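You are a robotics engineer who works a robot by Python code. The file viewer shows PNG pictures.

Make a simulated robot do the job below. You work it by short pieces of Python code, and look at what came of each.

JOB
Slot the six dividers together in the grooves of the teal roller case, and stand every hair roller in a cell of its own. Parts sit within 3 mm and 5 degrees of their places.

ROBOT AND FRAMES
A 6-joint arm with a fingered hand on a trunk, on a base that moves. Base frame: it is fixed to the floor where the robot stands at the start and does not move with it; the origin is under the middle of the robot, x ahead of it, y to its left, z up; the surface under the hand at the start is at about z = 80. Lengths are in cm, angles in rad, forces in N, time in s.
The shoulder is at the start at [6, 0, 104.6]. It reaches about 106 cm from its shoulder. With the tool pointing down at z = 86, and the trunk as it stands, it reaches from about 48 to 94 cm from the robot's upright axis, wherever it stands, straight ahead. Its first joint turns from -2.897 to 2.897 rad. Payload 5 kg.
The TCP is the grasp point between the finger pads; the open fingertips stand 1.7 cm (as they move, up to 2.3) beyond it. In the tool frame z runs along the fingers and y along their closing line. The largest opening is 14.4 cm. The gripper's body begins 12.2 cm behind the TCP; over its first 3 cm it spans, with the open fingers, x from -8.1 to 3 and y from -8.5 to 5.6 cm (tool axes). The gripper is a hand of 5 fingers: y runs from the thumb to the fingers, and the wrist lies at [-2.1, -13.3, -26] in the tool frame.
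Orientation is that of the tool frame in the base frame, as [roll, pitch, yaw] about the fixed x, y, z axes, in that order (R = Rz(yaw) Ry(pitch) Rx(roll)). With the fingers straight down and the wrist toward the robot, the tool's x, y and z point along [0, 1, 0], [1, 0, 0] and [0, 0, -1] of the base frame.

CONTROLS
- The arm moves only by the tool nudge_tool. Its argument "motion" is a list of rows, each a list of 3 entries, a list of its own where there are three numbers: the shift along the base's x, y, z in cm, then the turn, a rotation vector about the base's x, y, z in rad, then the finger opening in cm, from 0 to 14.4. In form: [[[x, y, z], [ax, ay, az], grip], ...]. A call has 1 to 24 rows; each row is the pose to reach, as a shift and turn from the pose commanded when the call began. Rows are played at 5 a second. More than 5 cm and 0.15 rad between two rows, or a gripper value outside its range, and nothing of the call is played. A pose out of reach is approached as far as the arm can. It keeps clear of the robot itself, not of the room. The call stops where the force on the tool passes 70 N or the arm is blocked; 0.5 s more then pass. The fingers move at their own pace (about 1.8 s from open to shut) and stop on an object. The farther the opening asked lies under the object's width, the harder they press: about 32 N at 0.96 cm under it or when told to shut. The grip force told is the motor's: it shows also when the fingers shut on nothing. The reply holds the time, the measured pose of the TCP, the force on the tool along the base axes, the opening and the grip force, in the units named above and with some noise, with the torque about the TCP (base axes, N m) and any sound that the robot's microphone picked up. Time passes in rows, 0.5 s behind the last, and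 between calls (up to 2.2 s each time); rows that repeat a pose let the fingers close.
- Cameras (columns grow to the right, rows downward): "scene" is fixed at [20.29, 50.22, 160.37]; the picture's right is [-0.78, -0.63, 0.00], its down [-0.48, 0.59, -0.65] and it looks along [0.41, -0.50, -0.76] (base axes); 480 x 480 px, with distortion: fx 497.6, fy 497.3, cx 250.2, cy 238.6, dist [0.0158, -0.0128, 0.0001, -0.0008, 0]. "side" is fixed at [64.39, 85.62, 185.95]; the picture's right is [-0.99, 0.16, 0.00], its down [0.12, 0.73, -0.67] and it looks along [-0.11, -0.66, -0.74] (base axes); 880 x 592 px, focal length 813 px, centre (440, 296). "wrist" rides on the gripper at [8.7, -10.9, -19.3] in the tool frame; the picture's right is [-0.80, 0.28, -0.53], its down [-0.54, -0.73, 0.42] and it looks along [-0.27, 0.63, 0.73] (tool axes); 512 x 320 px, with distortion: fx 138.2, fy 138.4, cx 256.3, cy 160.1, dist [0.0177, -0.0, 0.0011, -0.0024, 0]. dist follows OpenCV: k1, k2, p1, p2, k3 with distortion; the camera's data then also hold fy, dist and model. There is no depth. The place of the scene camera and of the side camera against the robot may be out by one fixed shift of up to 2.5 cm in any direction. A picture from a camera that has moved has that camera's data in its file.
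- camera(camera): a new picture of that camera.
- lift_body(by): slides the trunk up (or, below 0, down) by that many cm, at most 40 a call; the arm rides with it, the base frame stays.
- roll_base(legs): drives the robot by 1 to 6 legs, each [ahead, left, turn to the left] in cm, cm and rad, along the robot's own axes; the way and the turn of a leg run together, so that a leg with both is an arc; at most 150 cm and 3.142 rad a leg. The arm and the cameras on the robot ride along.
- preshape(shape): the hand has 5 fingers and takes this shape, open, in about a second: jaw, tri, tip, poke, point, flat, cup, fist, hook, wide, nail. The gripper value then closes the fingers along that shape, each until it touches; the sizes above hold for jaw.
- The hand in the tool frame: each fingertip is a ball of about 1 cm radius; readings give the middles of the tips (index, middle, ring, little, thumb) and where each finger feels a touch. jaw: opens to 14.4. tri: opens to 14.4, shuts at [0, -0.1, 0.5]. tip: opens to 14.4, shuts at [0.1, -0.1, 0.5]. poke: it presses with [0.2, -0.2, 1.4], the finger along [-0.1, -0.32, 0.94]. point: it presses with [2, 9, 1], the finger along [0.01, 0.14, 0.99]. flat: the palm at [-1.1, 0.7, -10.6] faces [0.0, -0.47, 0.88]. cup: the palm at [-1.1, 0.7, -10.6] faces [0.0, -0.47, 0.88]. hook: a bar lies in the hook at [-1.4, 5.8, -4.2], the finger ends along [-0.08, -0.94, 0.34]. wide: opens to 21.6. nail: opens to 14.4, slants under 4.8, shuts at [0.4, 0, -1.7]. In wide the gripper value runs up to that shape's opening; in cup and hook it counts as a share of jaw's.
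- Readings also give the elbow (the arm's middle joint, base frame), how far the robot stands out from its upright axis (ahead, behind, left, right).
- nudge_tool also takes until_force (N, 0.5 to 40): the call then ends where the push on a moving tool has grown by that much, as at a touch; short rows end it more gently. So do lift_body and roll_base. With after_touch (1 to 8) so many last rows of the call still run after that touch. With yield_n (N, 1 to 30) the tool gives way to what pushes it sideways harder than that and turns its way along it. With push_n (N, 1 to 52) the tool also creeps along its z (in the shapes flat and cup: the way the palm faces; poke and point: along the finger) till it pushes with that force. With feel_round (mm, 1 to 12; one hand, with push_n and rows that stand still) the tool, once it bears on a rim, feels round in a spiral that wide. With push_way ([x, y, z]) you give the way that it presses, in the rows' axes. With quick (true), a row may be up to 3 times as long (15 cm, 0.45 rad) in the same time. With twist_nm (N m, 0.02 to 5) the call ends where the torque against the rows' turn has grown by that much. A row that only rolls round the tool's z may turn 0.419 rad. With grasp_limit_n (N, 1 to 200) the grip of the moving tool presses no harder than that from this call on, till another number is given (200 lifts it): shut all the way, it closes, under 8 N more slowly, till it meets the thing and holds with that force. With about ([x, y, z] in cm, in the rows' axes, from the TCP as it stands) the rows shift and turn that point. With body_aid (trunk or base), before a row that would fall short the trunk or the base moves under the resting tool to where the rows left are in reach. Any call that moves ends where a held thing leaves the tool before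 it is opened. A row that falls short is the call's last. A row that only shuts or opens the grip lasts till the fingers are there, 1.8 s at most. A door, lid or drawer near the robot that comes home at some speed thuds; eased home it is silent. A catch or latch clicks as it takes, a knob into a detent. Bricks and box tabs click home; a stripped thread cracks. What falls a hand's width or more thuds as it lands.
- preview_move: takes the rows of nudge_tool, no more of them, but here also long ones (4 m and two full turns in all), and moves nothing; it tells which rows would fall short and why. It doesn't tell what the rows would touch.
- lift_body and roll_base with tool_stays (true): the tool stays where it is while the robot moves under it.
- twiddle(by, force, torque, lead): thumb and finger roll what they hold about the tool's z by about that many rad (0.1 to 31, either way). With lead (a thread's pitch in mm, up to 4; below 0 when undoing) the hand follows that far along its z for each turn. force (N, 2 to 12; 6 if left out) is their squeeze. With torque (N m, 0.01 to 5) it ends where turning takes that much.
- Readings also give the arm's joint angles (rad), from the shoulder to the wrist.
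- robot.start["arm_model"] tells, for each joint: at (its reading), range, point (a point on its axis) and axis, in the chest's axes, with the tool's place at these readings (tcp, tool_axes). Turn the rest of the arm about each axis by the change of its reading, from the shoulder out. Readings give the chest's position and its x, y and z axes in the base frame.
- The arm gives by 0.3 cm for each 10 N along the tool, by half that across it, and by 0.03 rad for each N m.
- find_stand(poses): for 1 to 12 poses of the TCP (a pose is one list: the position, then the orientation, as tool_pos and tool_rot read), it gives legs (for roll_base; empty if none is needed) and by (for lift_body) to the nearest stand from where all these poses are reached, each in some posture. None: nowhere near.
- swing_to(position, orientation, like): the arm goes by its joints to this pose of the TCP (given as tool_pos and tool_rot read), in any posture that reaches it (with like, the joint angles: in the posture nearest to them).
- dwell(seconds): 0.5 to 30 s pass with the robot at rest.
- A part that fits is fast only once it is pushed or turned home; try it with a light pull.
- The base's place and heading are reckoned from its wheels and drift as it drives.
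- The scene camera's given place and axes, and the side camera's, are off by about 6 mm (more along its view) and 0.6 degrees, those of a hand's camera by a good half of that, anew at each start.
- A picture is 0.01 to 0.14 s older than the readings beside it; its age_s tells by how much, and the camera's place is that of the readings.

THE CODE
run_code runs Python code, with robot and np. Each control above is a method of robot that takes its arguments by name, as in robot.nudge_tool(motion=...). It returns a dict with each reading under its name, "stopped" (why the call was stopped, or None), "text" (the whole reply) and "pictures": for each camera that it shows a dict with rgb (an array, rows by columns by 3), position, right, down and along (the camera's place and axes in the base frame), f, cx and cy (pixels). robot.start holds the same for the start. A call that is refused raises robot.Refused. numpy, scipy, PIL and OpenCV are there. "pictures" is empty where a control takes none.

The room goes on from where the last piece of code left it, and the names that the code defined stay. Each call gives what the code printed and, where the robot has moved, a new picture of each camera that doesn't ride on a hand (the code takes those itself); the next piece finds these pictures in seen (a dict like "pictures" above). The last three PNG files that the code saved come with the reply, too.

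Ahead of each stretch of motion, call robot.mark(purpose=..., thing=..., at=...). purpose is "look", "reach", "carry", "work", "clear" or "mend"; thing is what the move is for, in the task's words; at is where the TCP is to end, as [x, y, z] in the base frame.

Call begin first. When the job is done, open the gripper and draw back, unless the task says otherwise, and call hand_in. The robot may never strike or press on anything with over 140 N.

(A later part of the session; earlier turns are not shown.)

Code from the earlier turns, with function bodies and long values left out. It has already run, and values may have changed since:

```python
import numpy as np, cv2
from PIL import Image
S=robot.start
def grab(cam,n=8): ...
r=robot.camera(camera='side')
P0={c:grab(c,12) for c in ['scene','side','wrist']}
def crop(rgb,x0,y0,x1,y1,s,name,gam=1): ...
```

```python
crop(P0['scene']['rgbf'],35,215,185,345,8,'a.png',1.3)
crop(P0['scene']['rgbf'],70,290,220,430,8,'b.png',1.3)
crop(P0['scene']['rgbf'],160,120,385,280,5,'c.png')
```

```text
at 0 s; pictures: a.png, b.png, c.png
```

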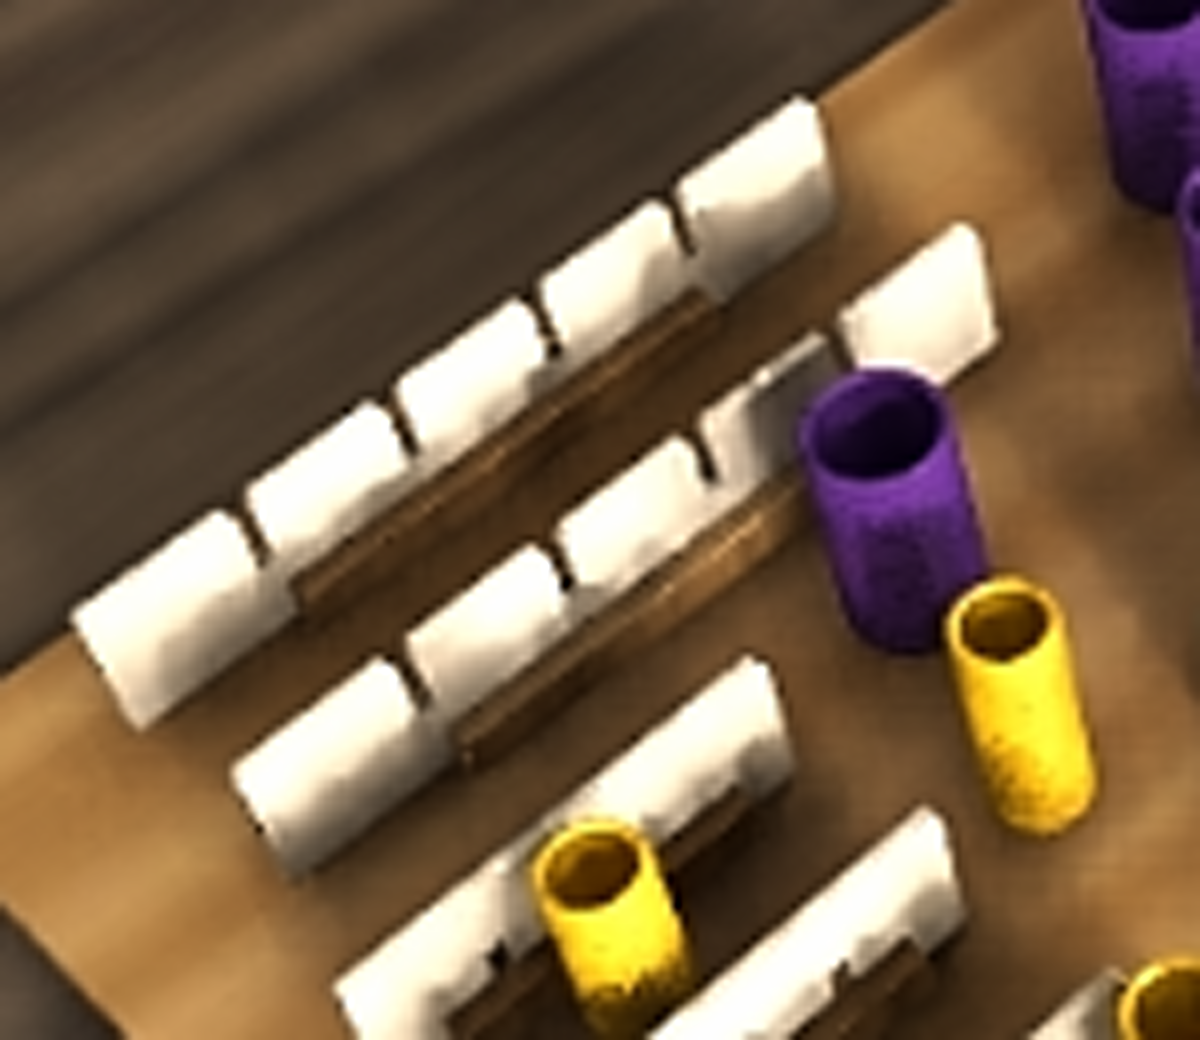

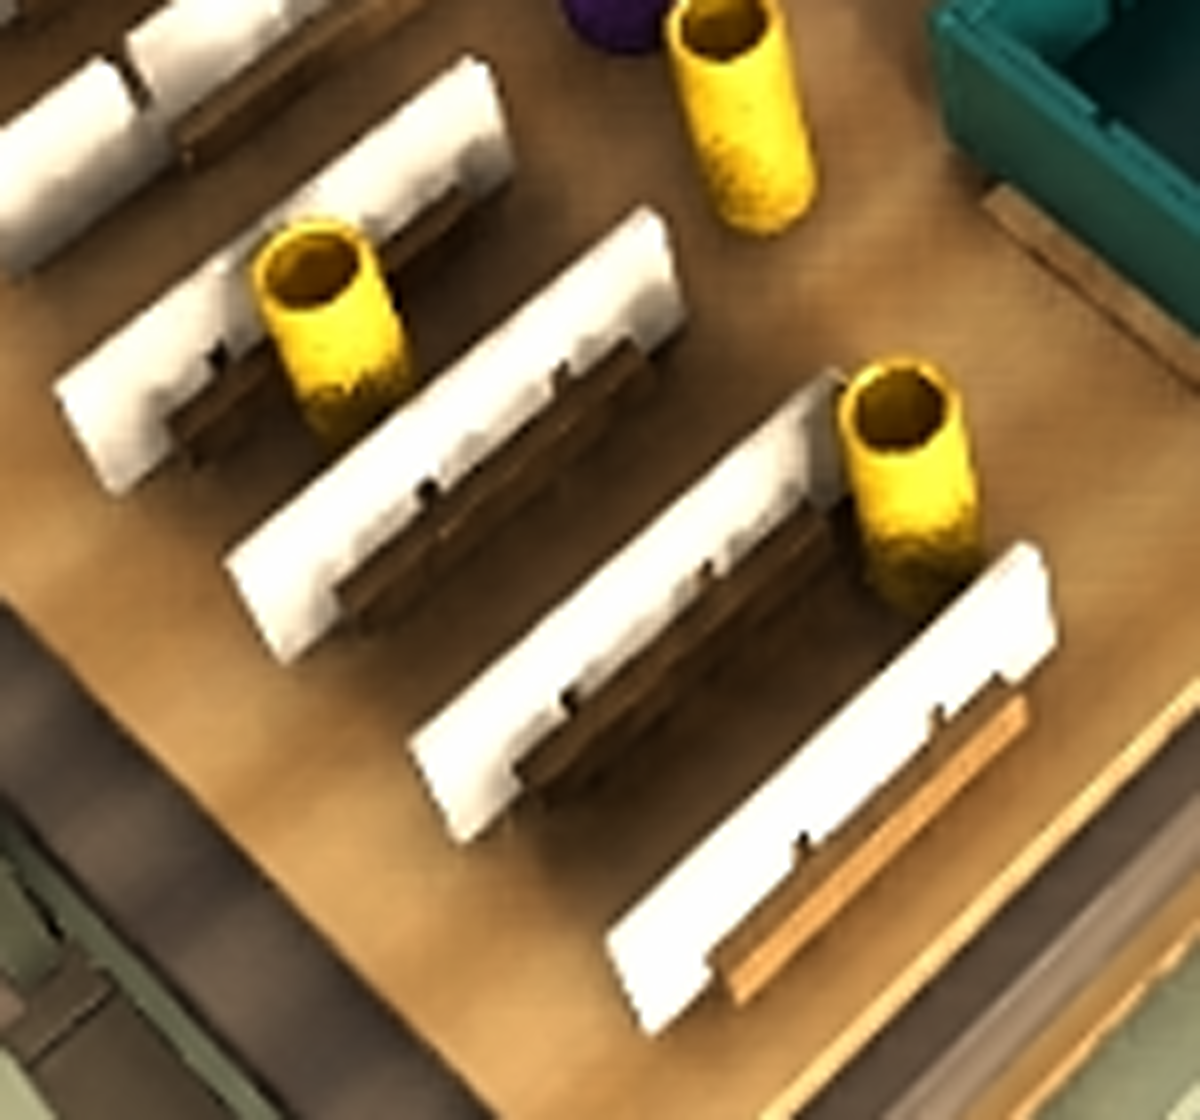

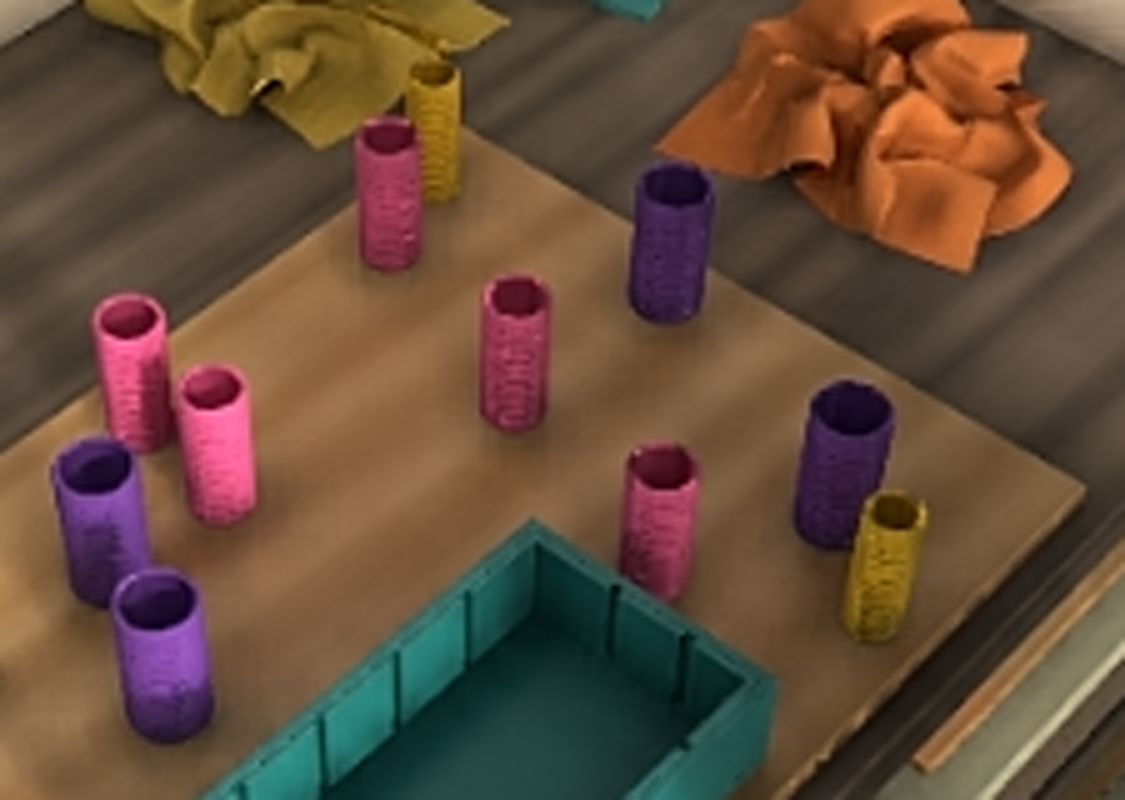

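```python
from scipy.optimize import least_squares
from scipy.spatial.transform import Rotation as Rot
np.set_printoptions(precision=2,suppress=True,linewidth=160)
def camR(p): 
    R=np.array([p['right'],p['down'],p['along']]).T
    u,s,v=np.linalg.svd(R); return u@v
def mkcam(p,dr=np.zeros(3),dt=np.zeros(3)):
    return dict(R=Rot.from_rotvec(dr).as_matrix()@camR(p),t=np.array(p['position'])+dt,f=p['f'],fy=p.get('fy',p['f']),cx=p['cx'],cy=p['cy'],dist=np.array(p.get('dist',np.zeros(5)),float))
def proj(c,X):
    X=np.asarray(X,float); q=(X-c['t'])@c['R']; x=q[...,0]/q[...,2]; y=q[...,1]/q[...,2]
    k1,k2,p1,p2,k3=c['dist']; r2=x*x+y*y; k=1+k1*r2+k2*r2**2+k3*r2**3
    xd=x*k+2*p1*x*y+p2*(r2+2*x*x); yd=y*k+p1*(r2+2*y*y)+2*p2*x*y
    return np.stack([c['f']*xd+c['cx'],c['fy']*yd+c['cy']],-1)   # edge convention
def ray(c,uv):
    K=np.array([[c['f'],0,c['cx']],[0,c['fy'],c['cy']],[0,0,1]])
    n=cv2.undistortPointsIter(np.array(uv,float).reshape(-1,1,2),K,c['dist'],None,None,(3,50,1e-10)).reshape(2)
    d=c['R']@np.array([n[0],n[1],1]); return d/np.linalg.norm(d)
def onz(c,uv,z):
    d=ray(c,uv); return c['t']+d*(z-c['t'][2])/d[2]
def tri(cs,uvs):
    A=np.zeros((3,3));b=np.zeros(3)
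    for c,uv in zip(cs,uvs):
        d=ray(c,uv);M=np.eye(3)-np.outer(d,d);A+=M;b+=M@c['t']
    return np.linalg.solve(A,b)
OBS={}
def add(cam,x0,y0,s,**k):
    for n,(U,V) in k.items(): OBS.setdefault(n,{})[cam]=np.array([x0+U/s,y0+V/s])
add('side',370,285,8,FR=(92,155),NR=(677,103),FL=(166,1046),NL=(832,980),FLb=(180,1190),NLb=(820,1130),n1=(675,280),n2=(698,439),n3=(728,603),n4=(756,777),f1=(137,326),f2=(153,486),f3=(168,655),f4=(186,830),lf=(428,990),ln=(621,971),rf=(323,152),rn=(499,138))
add('scene',175,215,8,FR=(732,66),NR=(1124,325),FL=(88,615),NL=(490,928),NLb=(496,1055),FLb=(105,742),n1=(976,432),n2=(866,541),n3=(748,655),n4=(625,776),f1=(628,188),f2=(514,285),f3=(392,388),f4=(266,495),lf=(265,714),ln=(384,817),rf=(866,180),rn=(980,259))
add('wrist',0,40,7,FL=(697,440),NL=(303,597),FR=(1197,757),n4=(493,672),n3=(624,745),n2=(750,811),n1=(864,874),f4=(802,520),f3=(902,585),f2=(998,645),f1=(1087,700),lf=(585,500),ln=(465,548))
add('side',220,210,4,Y1=(150,102),P1=(182,177),V1=(452,59),P2=(446,222),V2=(777,128),Y2=(890,178),P3=(707,262),P4=(170,460),P5=(310,459),V3=(303,583),V4=(484,633),V5=(453,865))
add('side',360,415,7,Y4=(618,244),Y5=(64,568),Y3=(120,125),S2r=(479,305),S2l=(541,815),S1r=(766,274),S1l=(845,783),S2b=(541,910),S1b=(838,880),BNL=(1016,1014))
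add('scene',160,120,5,Y1=(433,72),P1=(387,135),V1=(675,184),P2=(516,295),V2=(851,406),Y2=(898,508),P3=(662,465),P4=(129,315),P5=(212,386),V3=(95,463),V4=(156,598),BNR=(1085,487))
add('side',220,210,4,BNR=(908,92))
add('scene',20,200,5,BNL=(648,1232),BFL=(2,556))
add('side',220,380,4,BFL=(55,838))
add('scene',35,215,8,V5=(875,425),Y3=(1003,622),Y5=(592,868),L1r=(805,97),L1l=(76,617),L2r=(965,224),L2l=(234,772),L1b=(140,728),L2b=(295,878))
add('scene',70,290,8,Y4=(900,408),S4r=(474,58),S4l=(56,388),S3r=(650,208),S3l=(227,563),S2r=(835,368),S2l=(410,742),S1r=(1030,542),S1l=(609,935),S4b=(117,496),S3b=(285,664),S2b=(460,845),S1b=(652,1036))
add('side',240,395,7,L1r=(146,86),L1l=(108,1003),L2r=(433,57),L2l=(433,972),S4r=(738,499),S4l=(765,1018),S3r=(1030,470),S3l=(1073,987),L1b=(152,1104),L2b=(463,1068),S4b=(783,1113),S3b=(1080,1088))
add('wrist',0,40,7,Y4=(180,335),Y5=(408,122),Y3=(642,320),V5=(832,300),V4=(1030,468),V3=(1197,453),Y2=(1203,1037),L1l=(741,58),L2l=(606,81),S4l=(394,73),S3l=(189,99),L1r=(1148,352),L2r=(1058,395),S4r=(694,268))
names=list(OBS)
C0={c:mkcam(P0[c]) for c in P0}
X0=np.array([tri([C0[c] for c in OBS[n]],list(OBS[n].values())) for n in names])
cams=['scene','side','wrist']
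def unpack(v):
    sh=v[18:21]
    C={c:mkcam(P0[c],v[6*i:6*i+3],v[6*i+3:6*i+6]+(sh if c!='wrist' else 0)) for i,c in enumerate(cams)}
    return C,v[21:].reshape(-1,3)
grp=[['FR','NR','FL','NL','n1','n2','n3','n4','f1','f2','f3','f4','lf','ln','rf','rn'],['BNL','BNR','BFL'],['Y1','Y2','Y3','Y4','Y5'],['P1','P2','P3','P4','P5'],['V1','V2','V3','V4','V5'],['L1r','L1l','L2r','L2l']+[f'S{i}{e}' for i in range(1,5) for e in 'rl']]
def res(v):
    C,X=unpack(v); r=[]
    for n,x in zip(names,X):
        for c,uv in OBS[n].items(): r+=list((proj(C[c],x)-uv)/0.35)
    for i,c in enumerate(cams):
        k=1 if c!='wrist' else .55
        r+=list(v[6*i:6*i+3]/(0.007*k)); r+=list(v[6*i+3:6*i+6]/(0.45*k))
    r+=list(v[18:21]/1.2)
    for g in grp:
        z=X[[names.index(n) for n in g],2]; r+=list((z-z.mean())/0.05)
    return np.array(r)
sol=least_squares(res,np.r_[np.zeros(21),X0.ravel()],loss='soft_l1')
C1,X1=unpack(sol.x); print(sol.x[:21]*np.array(([57.3]*3+[1]*3)*3+[1]*3), sol.cost)
PT=dict(zip(names,X1))
for n in names: print(n,PT[n],{c:np.round(proj(C1[c],PT[n])-uv,1).tolist() for c,uv in OBS[n].items()})
```

```text
[-0.04  0.26  0.03 -0.07  0.36 -0.49  0.07  0.31 -0.25  0.06 -0.38  0.42  0.09 -0.02  0.14  0.    0.    0.01 -0.07 -0.07 -0.17] 47.64140307218696
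FR [58.89 -2.91 86.55] {'side': [-0.2, -0.3], 'scene': [0.1, 0.5], 'wrist': [-0.1, -0.2]}
NR [46.85 -2.34 86.56] {'side': [-0.0, -0.0], 'scene': [0.0, 0.0]}
FL [60.03 18.85 86.54] {'side': [0.3, 0.1], 'scene': [-0.0, -0.2], 'wrist': [0.1, -0.3]}
NL [47.89 19.35 86.56] {'side': [-0.4, -0.1], 'scene': [0.6, 0.9], 'wrist': [0.0, -0.4]}
FLb [59.98 18.95 81.79] {'side': [0.1, 0.3], 'scene': [0.1, -1.0]}
NLb [47.88 19.43 81.61] {'side': [0.1, 0.2], 'scene': [0.0, -0.2]}
n1 [47.72  2.34 86.54] {'side': [-0.0, 0.0], 'scene': [0.2, -0.1], 'wrist': [-0.1, -0.2]}
n2 [47.94  6.4  86.52] {'side': [0.3, -0.1], 'scene': [-0.2, -0.2], 'wrist': [-0.1, -0.1]}
n3 [48.09 10.52 86.54] {'side': [0.4, -0.0], 'scene': [-0.1, -0.1], 'wrist': [0.1, -0.1]}
n4 [48.3  14.63 86.54] {'side': [0.4, -0.1], 'scene': [-0.4, -0.3], 'wrist': [-0.0, 0.1]}
f1 [58.5   1.82 86.57] {'side': [0.1, -0.1], 'scene': [-0.4, 0.3], 'wrist': [0.4, 0.3]}
f2 [58.69  5.89 86.57] {'side': [0.1, -0.2], 'scene': [-0.4, 0.4], 'wrist': [0.3, 0.1]}
f3 [58.9  10.02 86.57] {'side': [0.1, -0.2], 'scene': [-0.4, 0.5], 'wrist': [0.4, 0.1]}
f4 [59.09 14.13 86.58] {'side': [0.0, -0.2], 'scene': [-0.4, 0.6], 'wrist': [0.2, 0.3]}
lf [55.21 18.37 86.56] {'side': [-0.3, -0.1], 'scene': [-0.1, 0.2], 'wrist': [-0.2, 0.5]}
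ln [51.6  18.6  86.56] {'side': [0.1, 0.2], 'scene': [-0.1, -0.4], 'wrist': [-0.0, 0.2]}
rf [54.21 -2.14 86.55] {'side': [0.0, 0.1], 'scene': [0.1, -0.1]}
rn [50.62 -1.9  86.56] {'side': [-0.0, 0.3], 'scene': [0.2, -0.2]}
Y1 [ 78.34 -20.55  88.24] {'side': [-0.1, 0.1], 'scene': [0.3, 0.1]}
P1 [ 77.04 -15.62  88.37] {'side': [-0.0, -0.1], 'scene': [-0.0, 0.1]}
V1 [ 65.2  -21.11  88.34] {'side': [-0.0, 0.0], 'scene': [0.0, -0.0]}
P2 [ 66.22 -11.14  88.37] {'side': [0.0, 0.2], 'scene': [0.1, -0.2]}
V2 [ 51.76 -14.54  88.34] {'side': [-0.1, 0.2], 'scene': [0.1, -0.1]}
Y2 [ 47.4  -11.06  88.21] {'side': [0.1, -0.5], 'scene': [-0.3, 0.1], 'wrist': [-0.1, -0.0]}
P3 [55.75 -7.1  88.37] {'side': [0.0, 0.3], 'scene': [0.1, -0.2]}
P4 [77.86  0.06 88.37] {'side': [-0.0, -0.1], 'scene': [-0.0, 0.1]}
P5 [72.44  0.9  88.36] {'side': [0.1, 0.0], 'scene': [-0.1, -0.1]}
V3 [73.02  6.98 88.34] {'side': [-0.1, -0.0], 'scene': [0.1, 0.2], 'wrist': [0.1, -0.4]}
V4 [66.44 10.46 88.34] {'side': [-0.0, 0.1], 'scene': [0.2, -0.1], 'wrist': [-0.0, -0.1]}
V5 [68.38 20.52 88.33] {'side': [0.0, 0.3], 'scene': [0.3, -0.6], 'wrist': [-0.1, -0.1]}
Y4 [52.97 26.79 88.22] {'side': [0.0, -0.0], 'scene': [-0.0, -0.1], 'wrist': [-0.1, 0.0]}
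Y5 [64.53 32.07 88.24] {'side': [-0.0, 0.0], 'scene': [-0.0, -0.0], 'wrist': [-0.1, 0.2]}
Y3 [62.38 22.49 88.23] {'side': [-0.0, 0.1], 'scene': [0.0, -0.1], 'wrist': [-0.1, 0.1]}
S2r [55.69 26.27 85.86] {'side': [-0.1, -0.4], 'scene': [-0.1, 0.4]}
S2l [56.27 37.3  85.88] {'side': [-0.3, -0.1], 'scene': [0.1, 0.6]}
S1r [49.87 26.55 85.87] {'side': [-0.1, -0.0], 'scene': [0.0, 0.1]}
S1l [50.47 37.54 85.86] {'side': [-0.2, -0.4], 'scene': [-0.1, 0.8]}
S2b [56.17 37.19 81.43] {'side': [0.2, 0.3], 'scene': [0.1, -0.8]}
S1b [50.34 37.44 81.28] {'side': [0.2, 0.3], 'scene': [0.1, -0.5]}
BNL [47.52 40.55 81.17] {'side': [-0.2, -0.1], 'scene': [0.0, 0.3]}
BNR [ 44.46 -23.29  81.17] {'scene': [0.1, 0.0], 'side': [-0.1, 0.0]}
BFL [83.47 38.76 81.16] {'scene': [-0.2, 0.1], 'side': [-0.0, -0.2]}
L1r [78.77 13.76 85.86] {'scene': [-0.2, 0.2], 'side': [-0.1, -0.4], 'wrist': [-0.5, 0.2]}
L1l [79.81 34.43 85.86] {'scene': [-0.1, -0.1], 'side': [0.2, 0.0], 'wrist': [0.3, -0.1]}
L2r [72.77 14.06 85.87] {'scene': [0.0, -0.0], 'side': [-0.1, -0.0], 'wrist': [-0.3, 0.2]}
L2l [73.82 34.75 85.84] {'scene': [-0.1, 0.1], 'side': [0.1, -0.2], 'wrist': [0.1, -0.3]}
L1b [79.72 34.38 81.35] {'scene': [0.0, -0.1], 'side': [0.0, 0.1]}
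L2b [73.77 34.62 81.35] {'scene': [0.0, -0.2], 'side': [0.1, 0.1]}
S4r [67.33 25.7  85.88] {'scene': [0.1, -0.1], 'side': [-0.1, 0.1], 'wrist': [-0.3, 0.4]}
S4l [67.82 36.68 85.87] {'scene': [0.2, 0.3], 'side': [-0.4, -0.1], 'wrist': [-0.1, -0.1]}
S3r [61.5  25.96 85.87] {'scene': [0.0, 0.1], 'side': [-0.1, -0.0]}
S3l [62.03 37.02 85.87] {'scene': [0.1, 0.2], 'side': [-0.0, 0.0], 'wrist': [0.1, -0.2]}
S4b [67.74 36.59 81.43] {'scene': [0.1, -0.6], 'side': [0.1, 0.3]}
S3b [62.03 36.86 81.15] {'scene': [0.0, -0.2], 'side': [0.1, 0.1]}
at 0 s; pictures: none, as the robot has not moved
```

```python
def sample(p,c,X):
    uv=(proj(c,X)-0.5).astype(np.float32)
    return cv2.remap(p['rgbf'] if 'rgbf' in p else p['rgb'].astype(np.float32),uv[...,0],uv[...,1],cv2.INTER_CUBIC)
def rect(p,c,o,a,b,ra,rb,ppc=50):
    A,B=np.meshgrid(np.arange(ra[0],ra[1],1/ppc)+.5/ppc,np.arange(rb[1],rb[0],-1/ppc)-.5/ppc)
    X=np.array(o)+A[...,None]*np.array(a)+B[...,None]*np.array(b)
    return sample(p,c,X)
def save(a,name,gam=1):
    Image.fromarray(np.clip(255*np.clip(a/255,0,1)**gam,0,255).astype(np.uint8)).save(name)
def ticks(im,ra,rb,ppc,step=1):
    im=np.ascontiguousarray(im)
    for x in np.arange(np.ceil(ra[0]),ra[1],step):
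        u=int(round((x-ra[0])*ppc)); cv2.line(im,(u,0),(u,8),(255,0,0),1); cv2.putText(im,f'{x:g}',(u+2,20),0,0.4,(255,0,0),1)
    for y in np.arange(np.ceil(rb[0]),rb[1],step):
        v=int(round((rb[1]-y)*ppc)); cv2.line(im,(0,v),(8,v),(255,0,0),1); cv2.putText(im,f'{y:g}',(10,v+4),0,0.4,(255,0,0),1)
    return im
ims=[]
for n in ['S1','S2','S3','S4']:
    a=PT[n+'l']-PT[n+'r']; a[2]=0; L=np.linalg.norm(a); a/=L; o=(PT[n+'l']+PT[n+'r'])/2; 
    print(n,o,L,np.degrees(np.arctan2(a[0],a[1])))
    o=o.copy(); o[2]=0; o[0]-=0.2
    ims.append(ticks(rect(P0['scene'],C1['scene'],o,a,[0,0,1],(-7,7),(80.5,87)),(-7,7),(80.5,87),50))
save(np.vstack([np.hstack(ims[:2]),np.hstack(ims[2:])]),'a.png')
ims=[]
for n in ['L1','L2']:
    a=PT[n+'l']-PT[n+'r']; a[2]=0; L=np.linalg.norm(a); a/=L; o=(PT[n+'l']+PT[n+'r'])/2; 
    print(n,o,L,np.degrees(np.arctan2(a[0],a[1])))
    o=o.copy(); o[2]=0; o[0]-=0.2
    ims.append(ticks(rect(P0['scene'],C1['scene'],o,a,[0,0,1],(-12,12),(80.5,87)),(-12,12),(80.5,87),50))
save(np.vstack(ims),'b.png')
cc=np.mean([PT[k] for k in ['FR','NR','FL','NL']],0); ev=(PT['FL']+PT['NL']-PT['FR']-PT['NR']); ev[2]=0; ev/=np.linalg.norm(ev); eu=np.array([ev[1],-ev[0],0])
print(cc,ev,np.degrees(np.arctan2(ev[0],ev[1])))
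for n in grp[0]: print(n,(PT[n]-cc)@eu,(PT[n]-cc)@ev)
ims=[ticks(rect(P0[c],C1[c],cc,eu,ev,(-7,7),(-12,12),40),(-7,7),(-12,12),40) for c in ['side','scene']]
save(np.hstack(ims),'c.png',0.7)
```

```text
S1 [50.17 32.05 85.87] 11.008918297478496 3.1026991091313976
S2 [55.98 31.79 85.87] 11.050411460545456 2.9667516941554455
S3 [61.76 31.49 85.87] 11.076681454192027 2.7536916545612615
S4 [67.57 31.19 85.87] 10.999467219894143 2.5534362251853118
L1 [79.29 24.1  85.86] 20.697603044282403 2.8747535358174385
L2 [73.29 24.41 85.86] 20.715443378684686 2.9038438725851954
[53.41  8.24 86.55] [0.05 1.   0.  ] 2.8702660700751594
FR 6.029312654140767 -10.854648753867986
NR -6.029312654140767 -10.892733586847008
FL 6.071748622071899 10.928737813737122
NL -6.0717486220719 10.818644526977875
n1 -5.387627477656196 -6.177583597441541
n2 -5.378680131145674 -2.1072638701078357
n3 -5.436226706499047 2.008388752271143
n4 -5.424592925707082 6.1296888992250045
f1 5.402388893550359 -6.151047663638472
f2 5.381865526931209 -2.0829992518409406
f3 5.392283583292339 2.054153594268788
f4 5.374368414573113 6.1704517346984815
lf 1.28854326025499 10.213315589050458
ln -2.3285876070676714 10.257794026463483
rf 1.3167189696826722 -10.32702845634076
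rn -2.2796045634698507 -10.261633414131357
at 0 s; pictures: a.png, b.png, c.png
```

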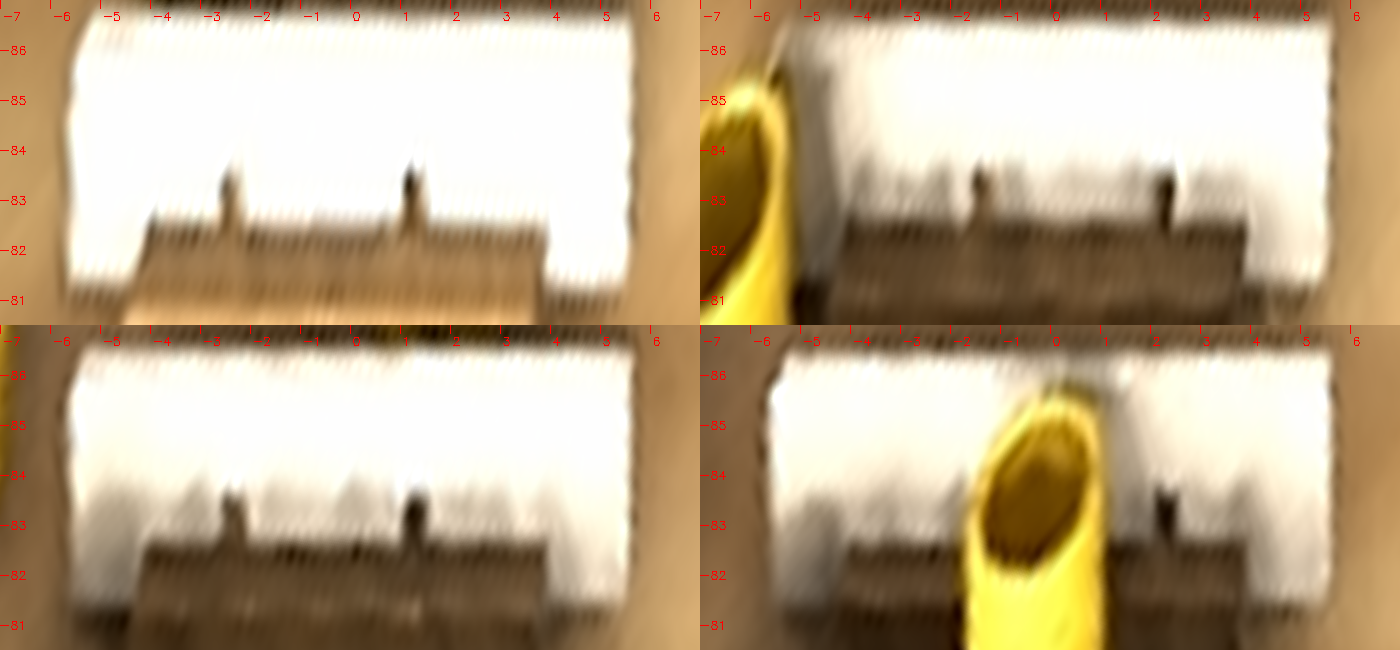

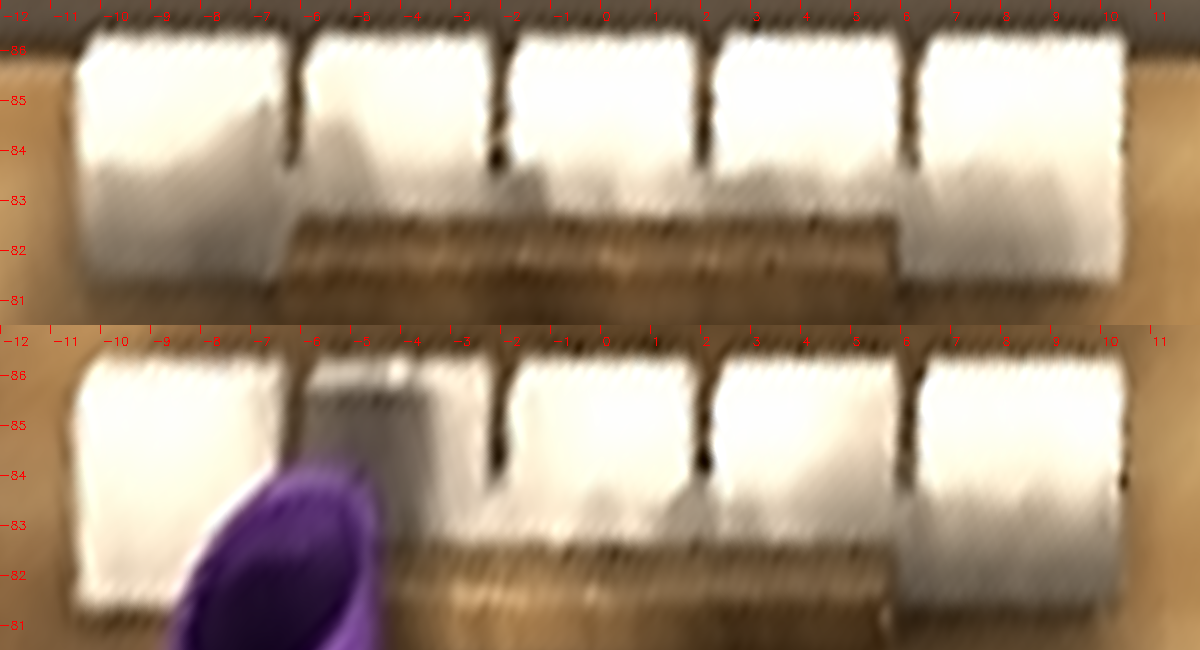

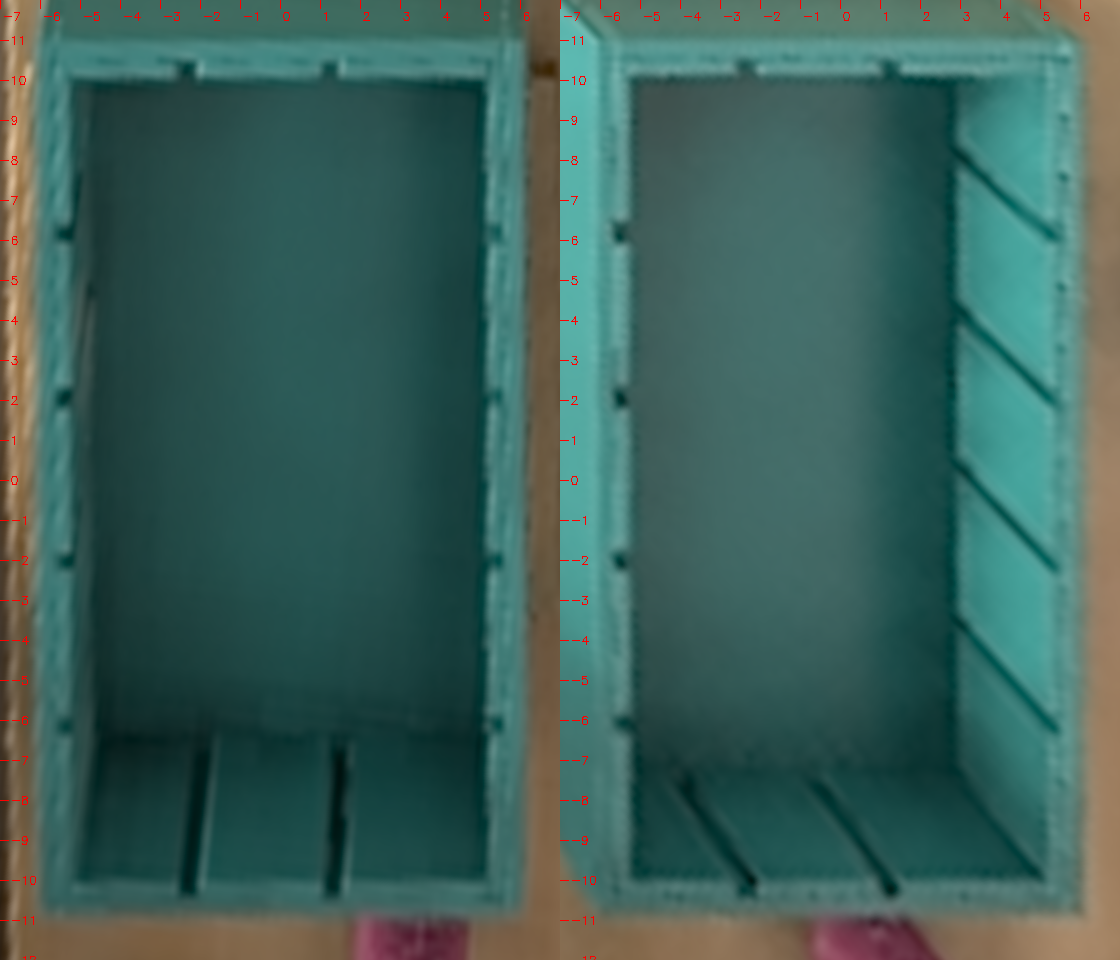

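```python
AM=S['arm_model']
JI=[0,1,3,4,5,6]
def fk(q,chest=np.array([0.11,-0.03,104.65]),pts=False):
    T=np.eye(4); P=[]
    for i in range(7):
        if i==2: continue
        a=np.array(AM['axis'][i]);a=a/np.linalg.norm(a);p=np.array(AM['point'][i])
        P.append((T@np.r_[p,1])[:3]+chest)
        R=Rot.from_rotvec(a*(q[i]-AM['at'][i])).as_matrix(); M=np.eye(4);M[:3,:3]=R;M[:3,3]=p-R@p; T=T@M
    pos=(T@np.r_[AM['tcp'],1])[:3]+chest; R=T[:3,:3]@np.array(AM['tool_axes']).T
    return (pos,R,np.array(P)) if pts else (pos,R)
RNG=np.array(AM['range'])
def ik(pos,R,q0,chest=np.array([0.11,-0.03,104.65])):
    def f(v):
        q=np.zeros(7);q[JI]=v;p,r=fk(q,chest); return np.r_[p-pos,30*Rot.from_matrix(r@R.T).as_rotvec()]
    v0=np.clip(np.array(q0)[JI],RNG[JI,0]+1e-3,RNG[JI,1]-1e-3)
    s=least_squares(f,v0,bounds=(RNG[JI,0],RNG[JI,1])); q=np.zeros(7);q[JI]=s.x; return q,np.linalg.norm(s.fun)
R0=np.array([[0,1,0],[1,0,0],[0,0,-1.]]).T
def Rz(deg): return Rot.from_euler('z',deg,degrees=True).as_matrix()
YAW=-2.87
def Rt(deg): return Rz(YAW+deg)@R0
q0=np.array(AM['at'])
def C(u,v,z): 
    p=cc+u*eu+v*ev; p=p.copy(); p[2]=z; return p
def ikpath(pos,deg,dz=0):
    q=q0; p0=np.array(S['tool_pos']); ch=np.array([0.11,-0.03,104.65+dz])
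    for t in np.linspace(0,1,7)[1:]:
        q,e=ik(p0*(1-t)+t*np.array(pos),Rt(deg*t),q,ch)
    return q,e
for dz in [0,10]:
  print('dz',dz)
  for nm,pos,deg in [('L1',[79.3,24.1,85.5],0),('S1',[50.2,32,85.5],0),('c',C(-2.3,0,85.5),0),('c-90',C(-.5,6,85.5),-90),('c-90',C(-.5,-6,85.5),-90),('c+90',C(-.5,6,85.5),90),('c+90',C(-.5,-6,85.5),90),('Y2',[47.4,-11,87.5],0),('cell',C(-3.9,-8.2,88),0),('cell',C(-3.9,-8.2,88),45),('cell',C(-3.9,-8.2,88),-45),('cell',C(-3.9,8.2,88),45),('Y1',[78.3,-20.5,87.5],0),('Y1',[78.3,-20.5,87.5],45),('Y1',[78.3,-20.5,87.5],-45)]:
    q,e=ikpath(pos,deg,dz); print(nm,deg,q,round(e,2))
crop(P0['side']['rgbf'],350,0,530,110,6,'a.png',0.7)
crop(P0['scene']['rgbf'],340,0,480,120,7,'b.png',0.7)
```

```text
dz 0
L1 0 [-0.36  0.73  0.    1.37 -0.67  0.58  0.65] 0.0
S1 0 [-0.78  0.23  0.    2.14 -1.19  0.63  1.52] 0.0
c 0 [-0.21 -0.03  0.    2.47 -1.16  0.2   1.27] 0.0
c-90 -90 [-0.54  0.46  0.    1.8  -1.01  1.57  1.96] 0.0
c-90 -90 [-0.33  0.33  0.    2.   -1.04  1.39  1.93] 0.0
c+90 90 [-0.02  0.35  0.    1.97  0.52  1.13 -2.34] 0.0
c+90 90 [ 0.23  0.37  0.    1.94  0.37  1.29 -2.54] 0.0
Y2 0 [ 0.42 -0.13  0.    2.5   0.88  0.31 -1.32] 0.0
cell 0 [ 0.04 -0.17  0.    2.53 -0.08  0.16  0.01] 0.0
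cell 45 [ 0.29  0.01  0.    2.34  0.77  0.78 -1.98] 0.0
cell -45 [-0.26 -0.06  0.    2.41 -1.18  0.83  1.61] 0.0
cell 45 [-0.17  0.    0.    2.35  0.87  0.46 -1.54] 0.0
Y1 0 [ 0.36  0.67  0.    1.41  0.27  0.55 -0.76] 0.0
Y1 45 [ 0.45  0.93  0.    0.96  0.32  1.28 -1.82] 0.0
Y1 -45 [ 0.19  0.67  0.    1.4  -0.85  0.73  0.91] 0.0
dz 10
L1 0 [-0.36  0.87  0.    1.38 -0.83  0.43  0.92] 0.0
S1 0 [-0.78  0.45  0.    2.15 -1.57  0.54  2.  ] 0.0
c 0 [-0.22  0.26  0.    2.48  0.69 -0.32 -0.29] 0.0
c-90 -90 [-0.54  0.64  0.    1.81 -0.96  1.37  2.14] 0.0
c-90 -90 [-0.34  0.53  0.    2.01 -1.04  1.19  2.15] 0.0
c+90 90 [-0.02  0.55  0.    1.98  0.7   0.97 -2.5 ] 0.0
c+90 90 [ 0.23  0.56  0.    1.96  0.52  1.11 -2.65] 0.0
Y2 0 [ 0.42  0.16  0.    2.54  2.15  0.32 -2.63] 0.0
cell 0 [ 0.08  0.13  0.    2.56  2.86  0.22 -3.  ] 0.87
cell 45 [ 0.29  0.25  0.    2.38  1.18  0.64 -2.4 ] 0.0
cell -45 [-0.26  0.21  0.    2.45 -1.51  0.68  2.12] 0.0
cell 45 [-0.17  0.25  0.    2.38  1.65  0.39 -2.32] 0.0
Y1 0 [ 0.36  0.81  0.    1.44  0.51  0.38 -0.92] 0.0
Y1 45 [ 0.45  1.05  0.    1.    0.43  1.14 -1.89] 0.0
Y1 -45 [ 0.19  0.81  0.    1.43 -0.99  0.58  1.17] 0.0
at 0 s; pictures: a.png, b.png
```

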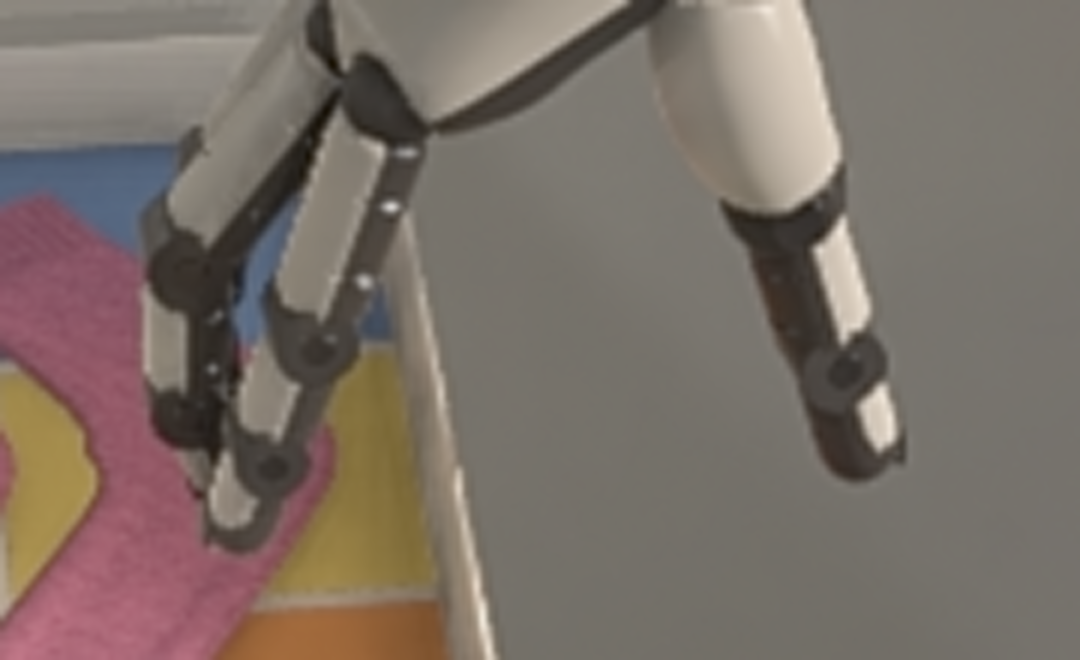

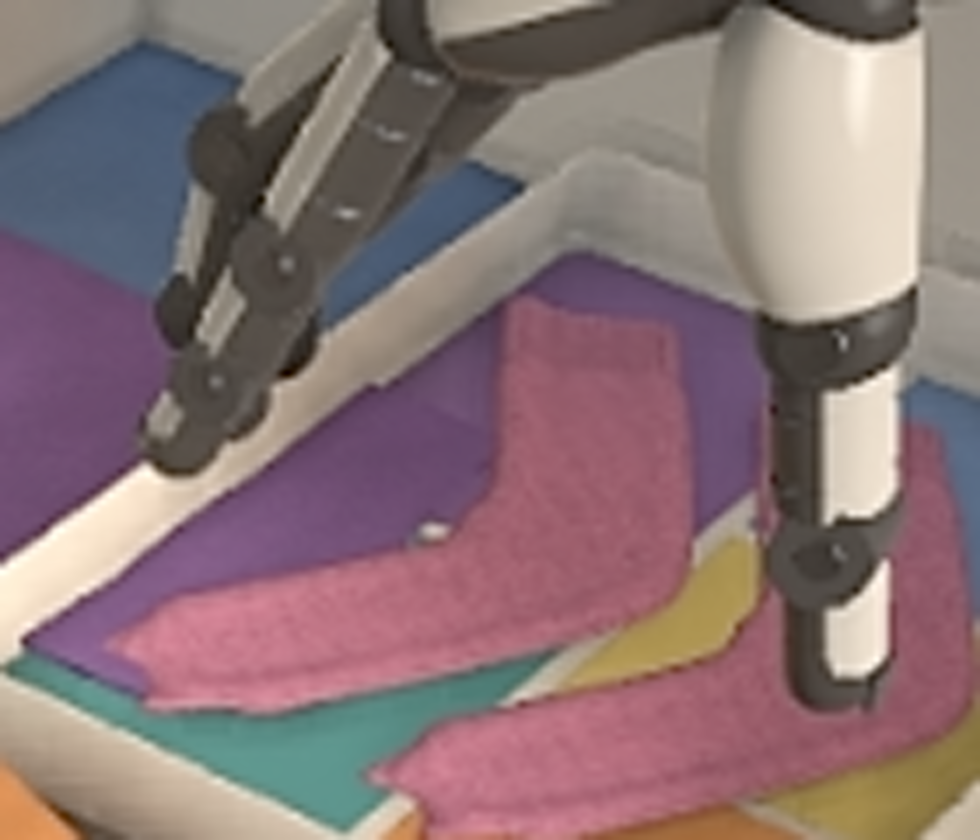

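```python
for dz in [-12,-20]:
  print('dz',dz)
  for nm,pos,deg in [('L1',[79.3,24.1,85.5],0),('S1',[50.2,32,85.5],0),('c',C(-2.3,0,85.5),0),('c up',C(-2.3,0,95),0),('c-90',C(-.5,6,85.5),-90),('c-90',C(-.5,-6,85.5),-90),('c-90',C(-.5,6,95),-90),('c+90',C(-.5,6,85.5),90),('c+90',C(-.5,-6,85.5),90),('Y2',[47.4,-11,87.5],0),('cell',C(-3.9,-8.2,88),0),('cell',C(-3.9,-8.2,88),45),('cell',C(-3.9,-8.2,88),-45),('cell',C(-3.9,8.2,88),45),('Y1',[78.3,-20.5,87.5],0),('Y1',[78.3,-20.5,97.5],45),('Y1',[78.3,-20.5,87.5],-45)]:
    q,e=ikpath(pos,deg,dz); print(nm,deg,q,round(e,2))
ims=[]
RN=[k+str(i) for k in 'YPV' for i in range(1,6)]
for c in ['side','scene']:
  for k in 'YPV':
    ims.append(np.hstack([ticks(rect(P0[c],C1[c],PT[k+str(i)],eu,ev,(-2.5,2.5),(-2.5,2.5),40),(-2.5,2.5),(-2.5,2.5),40) for i in range(1,6)]))
save(np.vstack(ims),'a.png')
```

```text
dz -12
L1 0 [-0.36  0.61  0.    1.25 -0.59  0.83  0.41] 0.0
S1 0 [-0.78  0.04  0.    2.03 -0.95  0.86  1.07] 0.0
c 0 [-0.21 -0.26  0.    2.34 -0.5   0.54  0.4 ] 0.0
c up 0 [-0.21 -0.35  0.    2.17 -0.46  0.83  0.18] 0.0
c-90 -90 [-0.54  0.31  0.    1.69 -1.12  1.87  1.69] 0.0
c-90 -90 [-0.33  0.16  0.    1.89 -1.11  1.68  1.65] 0.0
c-90 -90 [-0.54  0.25  0.    1.54 -1.27  2.15  1.44] 0.0
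c+90 90 [-0.02  0.18  0.    1.86  0.33  1.37 -2.21] 0.0
c+90 90 [ 0.23  0.2   0.    1.84  0.21  1.55 -2.45] 0.0
Y2 0 [ 0.42 -0.35  0.    2.35  0.25  0.65 -0.83] 0.0
cell 0 [ 0.04 -0.38  0.    2.37 -0.16  0.59 -0.13] 0.0
cell 45 [ 0.29 -0.18  0.    2.2   0.44  1.04 -1.7 ] 0.0
cell -45 [-0.26 -0.26  0.    2.26 -1.02  1.1   1.18] 0.0
cell 45 [-0.17 -0.19  0.    2.2   0.38  0.74 -1.14] 0.0
Y1 0 [ 0.36  0.56  0.    1.28  0.07  0.82 -0.68] 0.0
Y1 45 [ 0.45  1.05  0.    0.21 -0.04  1.95 -1.72] 0.37
Y1 -45 [ 0.19  0.57  0.    1.27 -0.77  0.97  0.64] 0.0
dz -20
L1 0 [-0.36  0.58  0.    1.1  -0.59  1.03  0.26] 0.0
S1 0 [-0.78 -0.03  0.    1.9  -0.89  1.04  0.85] 0.0
c 0 [-0.21 -0.34  0.    2.2  -0.46  0.78  0.21] 0.0
c up 0 [-0.21 -0.36  0.    1.98 -0.49  1.05  0.06] 0.0
c-90 -90 [-0.54  0.26  0.    1.57 -1.24  2.1   1.48] 0.0
c-90 -90 [-0.33  0.1   0.    1.76 -1.2   1.89  1.44] 0.0
c-90 -90 [-0.54  0.24  0.    1.35 -1.49  2.43  1.15] 0.0
c+90 90 [-0.02  0.12  0.    1.74  0.22  1.55 -2.15] 0.0
c+90 90 [ 0.23  0.14  0.    1.71  0.1   1.75 -2.42] 0.0
Y2 0 [ 0.42 -0.4   0.    2.2   0.09  0.89 -0.77] 0.0
cell 0 [ 0.04 -0.43  0.    2.21 -0.23  0.84 -0.21] 0.0
cell 45 [ 0.29 -0.24  0.    2.05  0.29  1.24 -1.61] 0.0
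cell -45 [-0.26 -0.31  0.    2.11 -1.01  1.3   0.96] 0.0
cell 45 [-0.17 -0.25  0.    2.06  0.2   0.96 -1.05] 0.0
Y1 0 [ 0.36  0.54  0.    1.11 -0.04  1.03 -0.68] 0.0
Y1 45 [ 0.46  0.95  0.    0.21 -0.05  1.98 -1.69] 2.96
Y1 -45 [ 0.19  0.54  0.    1.11 -0.76  1.17  0.47] 0.0
at 0 s; pictures: a.png
```

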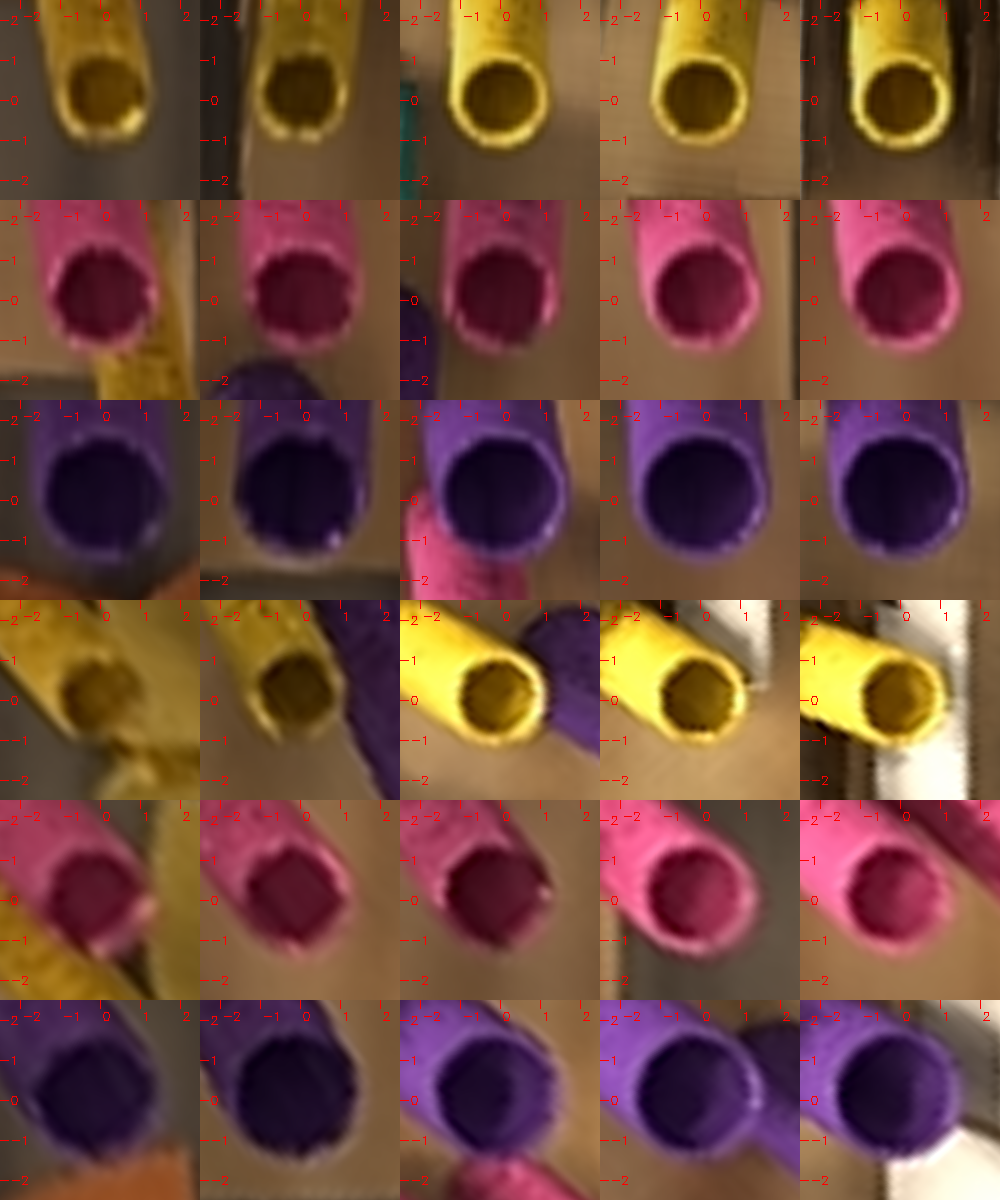

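```python
robot.mark(purpose='reach',thing='long divider',at=[73.3,24.4,85.3])
r=robot.preshape(shape='tip'); print(r['text'])
r=robot.lift_body(by=-12); print(r['text'])
Pa={c:grab(c,4) for c in cams}
crop(Pa['side']['rgbf'],330,0,530,200,5,'a.png',0.7)
crop(Pa['scene']['rgbf'],320,0,480,180,6,'b.png',0.7)
crop(Pa['wrist']['rgbf'],0,0,512,320,2,'c.png',0.7)
```

```text
time_s: 0.9
tool_pos: [45.74, -24.06, 114.34]
tool_rot: [3.141, 0.0, 1.568]
ft_force: [-0.3, 0.0, -0.3]
wrist_torque: [0.02, 0.0, -0.03]
opening: 14.02
grip_force: 0.1
shape: tip
fingertips: [[0.04, 7.69, 0.49], [-1.32, -0.5, -6.1], [-3.65, -0.97, -7.25], [-5.18, -1.15, -8.13], [-0.04, -8.28, 0.34]]
joint angles: [0.78, -0.222, 0.0, 1.88, 0.166, 1.237, -1.279]
elbow: [3.44, 2.94, 139.82]
trunk travel left (down, up): [-45.5, 13.5]
robot x, y, heading: [-0.1, -0.05, -0.001]
stands out: [54.8, 31.9, 31.9, 33.0]
chest position: [0.1, -0.03, 104.65]
chest axes: [[1.0, 0.0, -0.0002], [0.0, 1.0, 0.0001], [0.0002, -0.0001, 1.0]]
time_s: 2.9
tool_pos: [45.8, -24.09, 102.28]
tool_rot: [3.141, 0.0, 1.568]
ft_force: [0.4, -0.4, 0.6]
wrist_torque: [-0.03, -0.01, 0.0]
opening: 14.02
grip_force: 0.0
shape: tip
fingertips: [[0.07, 7.65, 0.61], [-1.32, -0.48, -6.69], [-3.46, -1.0, -7.81], [-5.2, -1.27, -8.64], [-0.04, -8.28, 0.34]]
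joint angles: [0.78, -0.22, 0.0, 1.876, 0.166, 1.239, -1.279]
elbow: [3.09, 2.82, 128.11]
trunk travel left (down, up): [-33.5, 25.5]
robot x, y, heading: [-0.1, -0.05, -0.001]
stands out: [54.8, 31.9, 31.9, 33.0]
chest position: [0.03, 0.07, 92.73]
chest axes: [[1.0, 0.0, -0.0003], [0.0, 1.0, 0.0001], [0.0003, -0.0001, 1.0]]
at 3 s; pictures: scene, side, a.png, b.png, c.png
```

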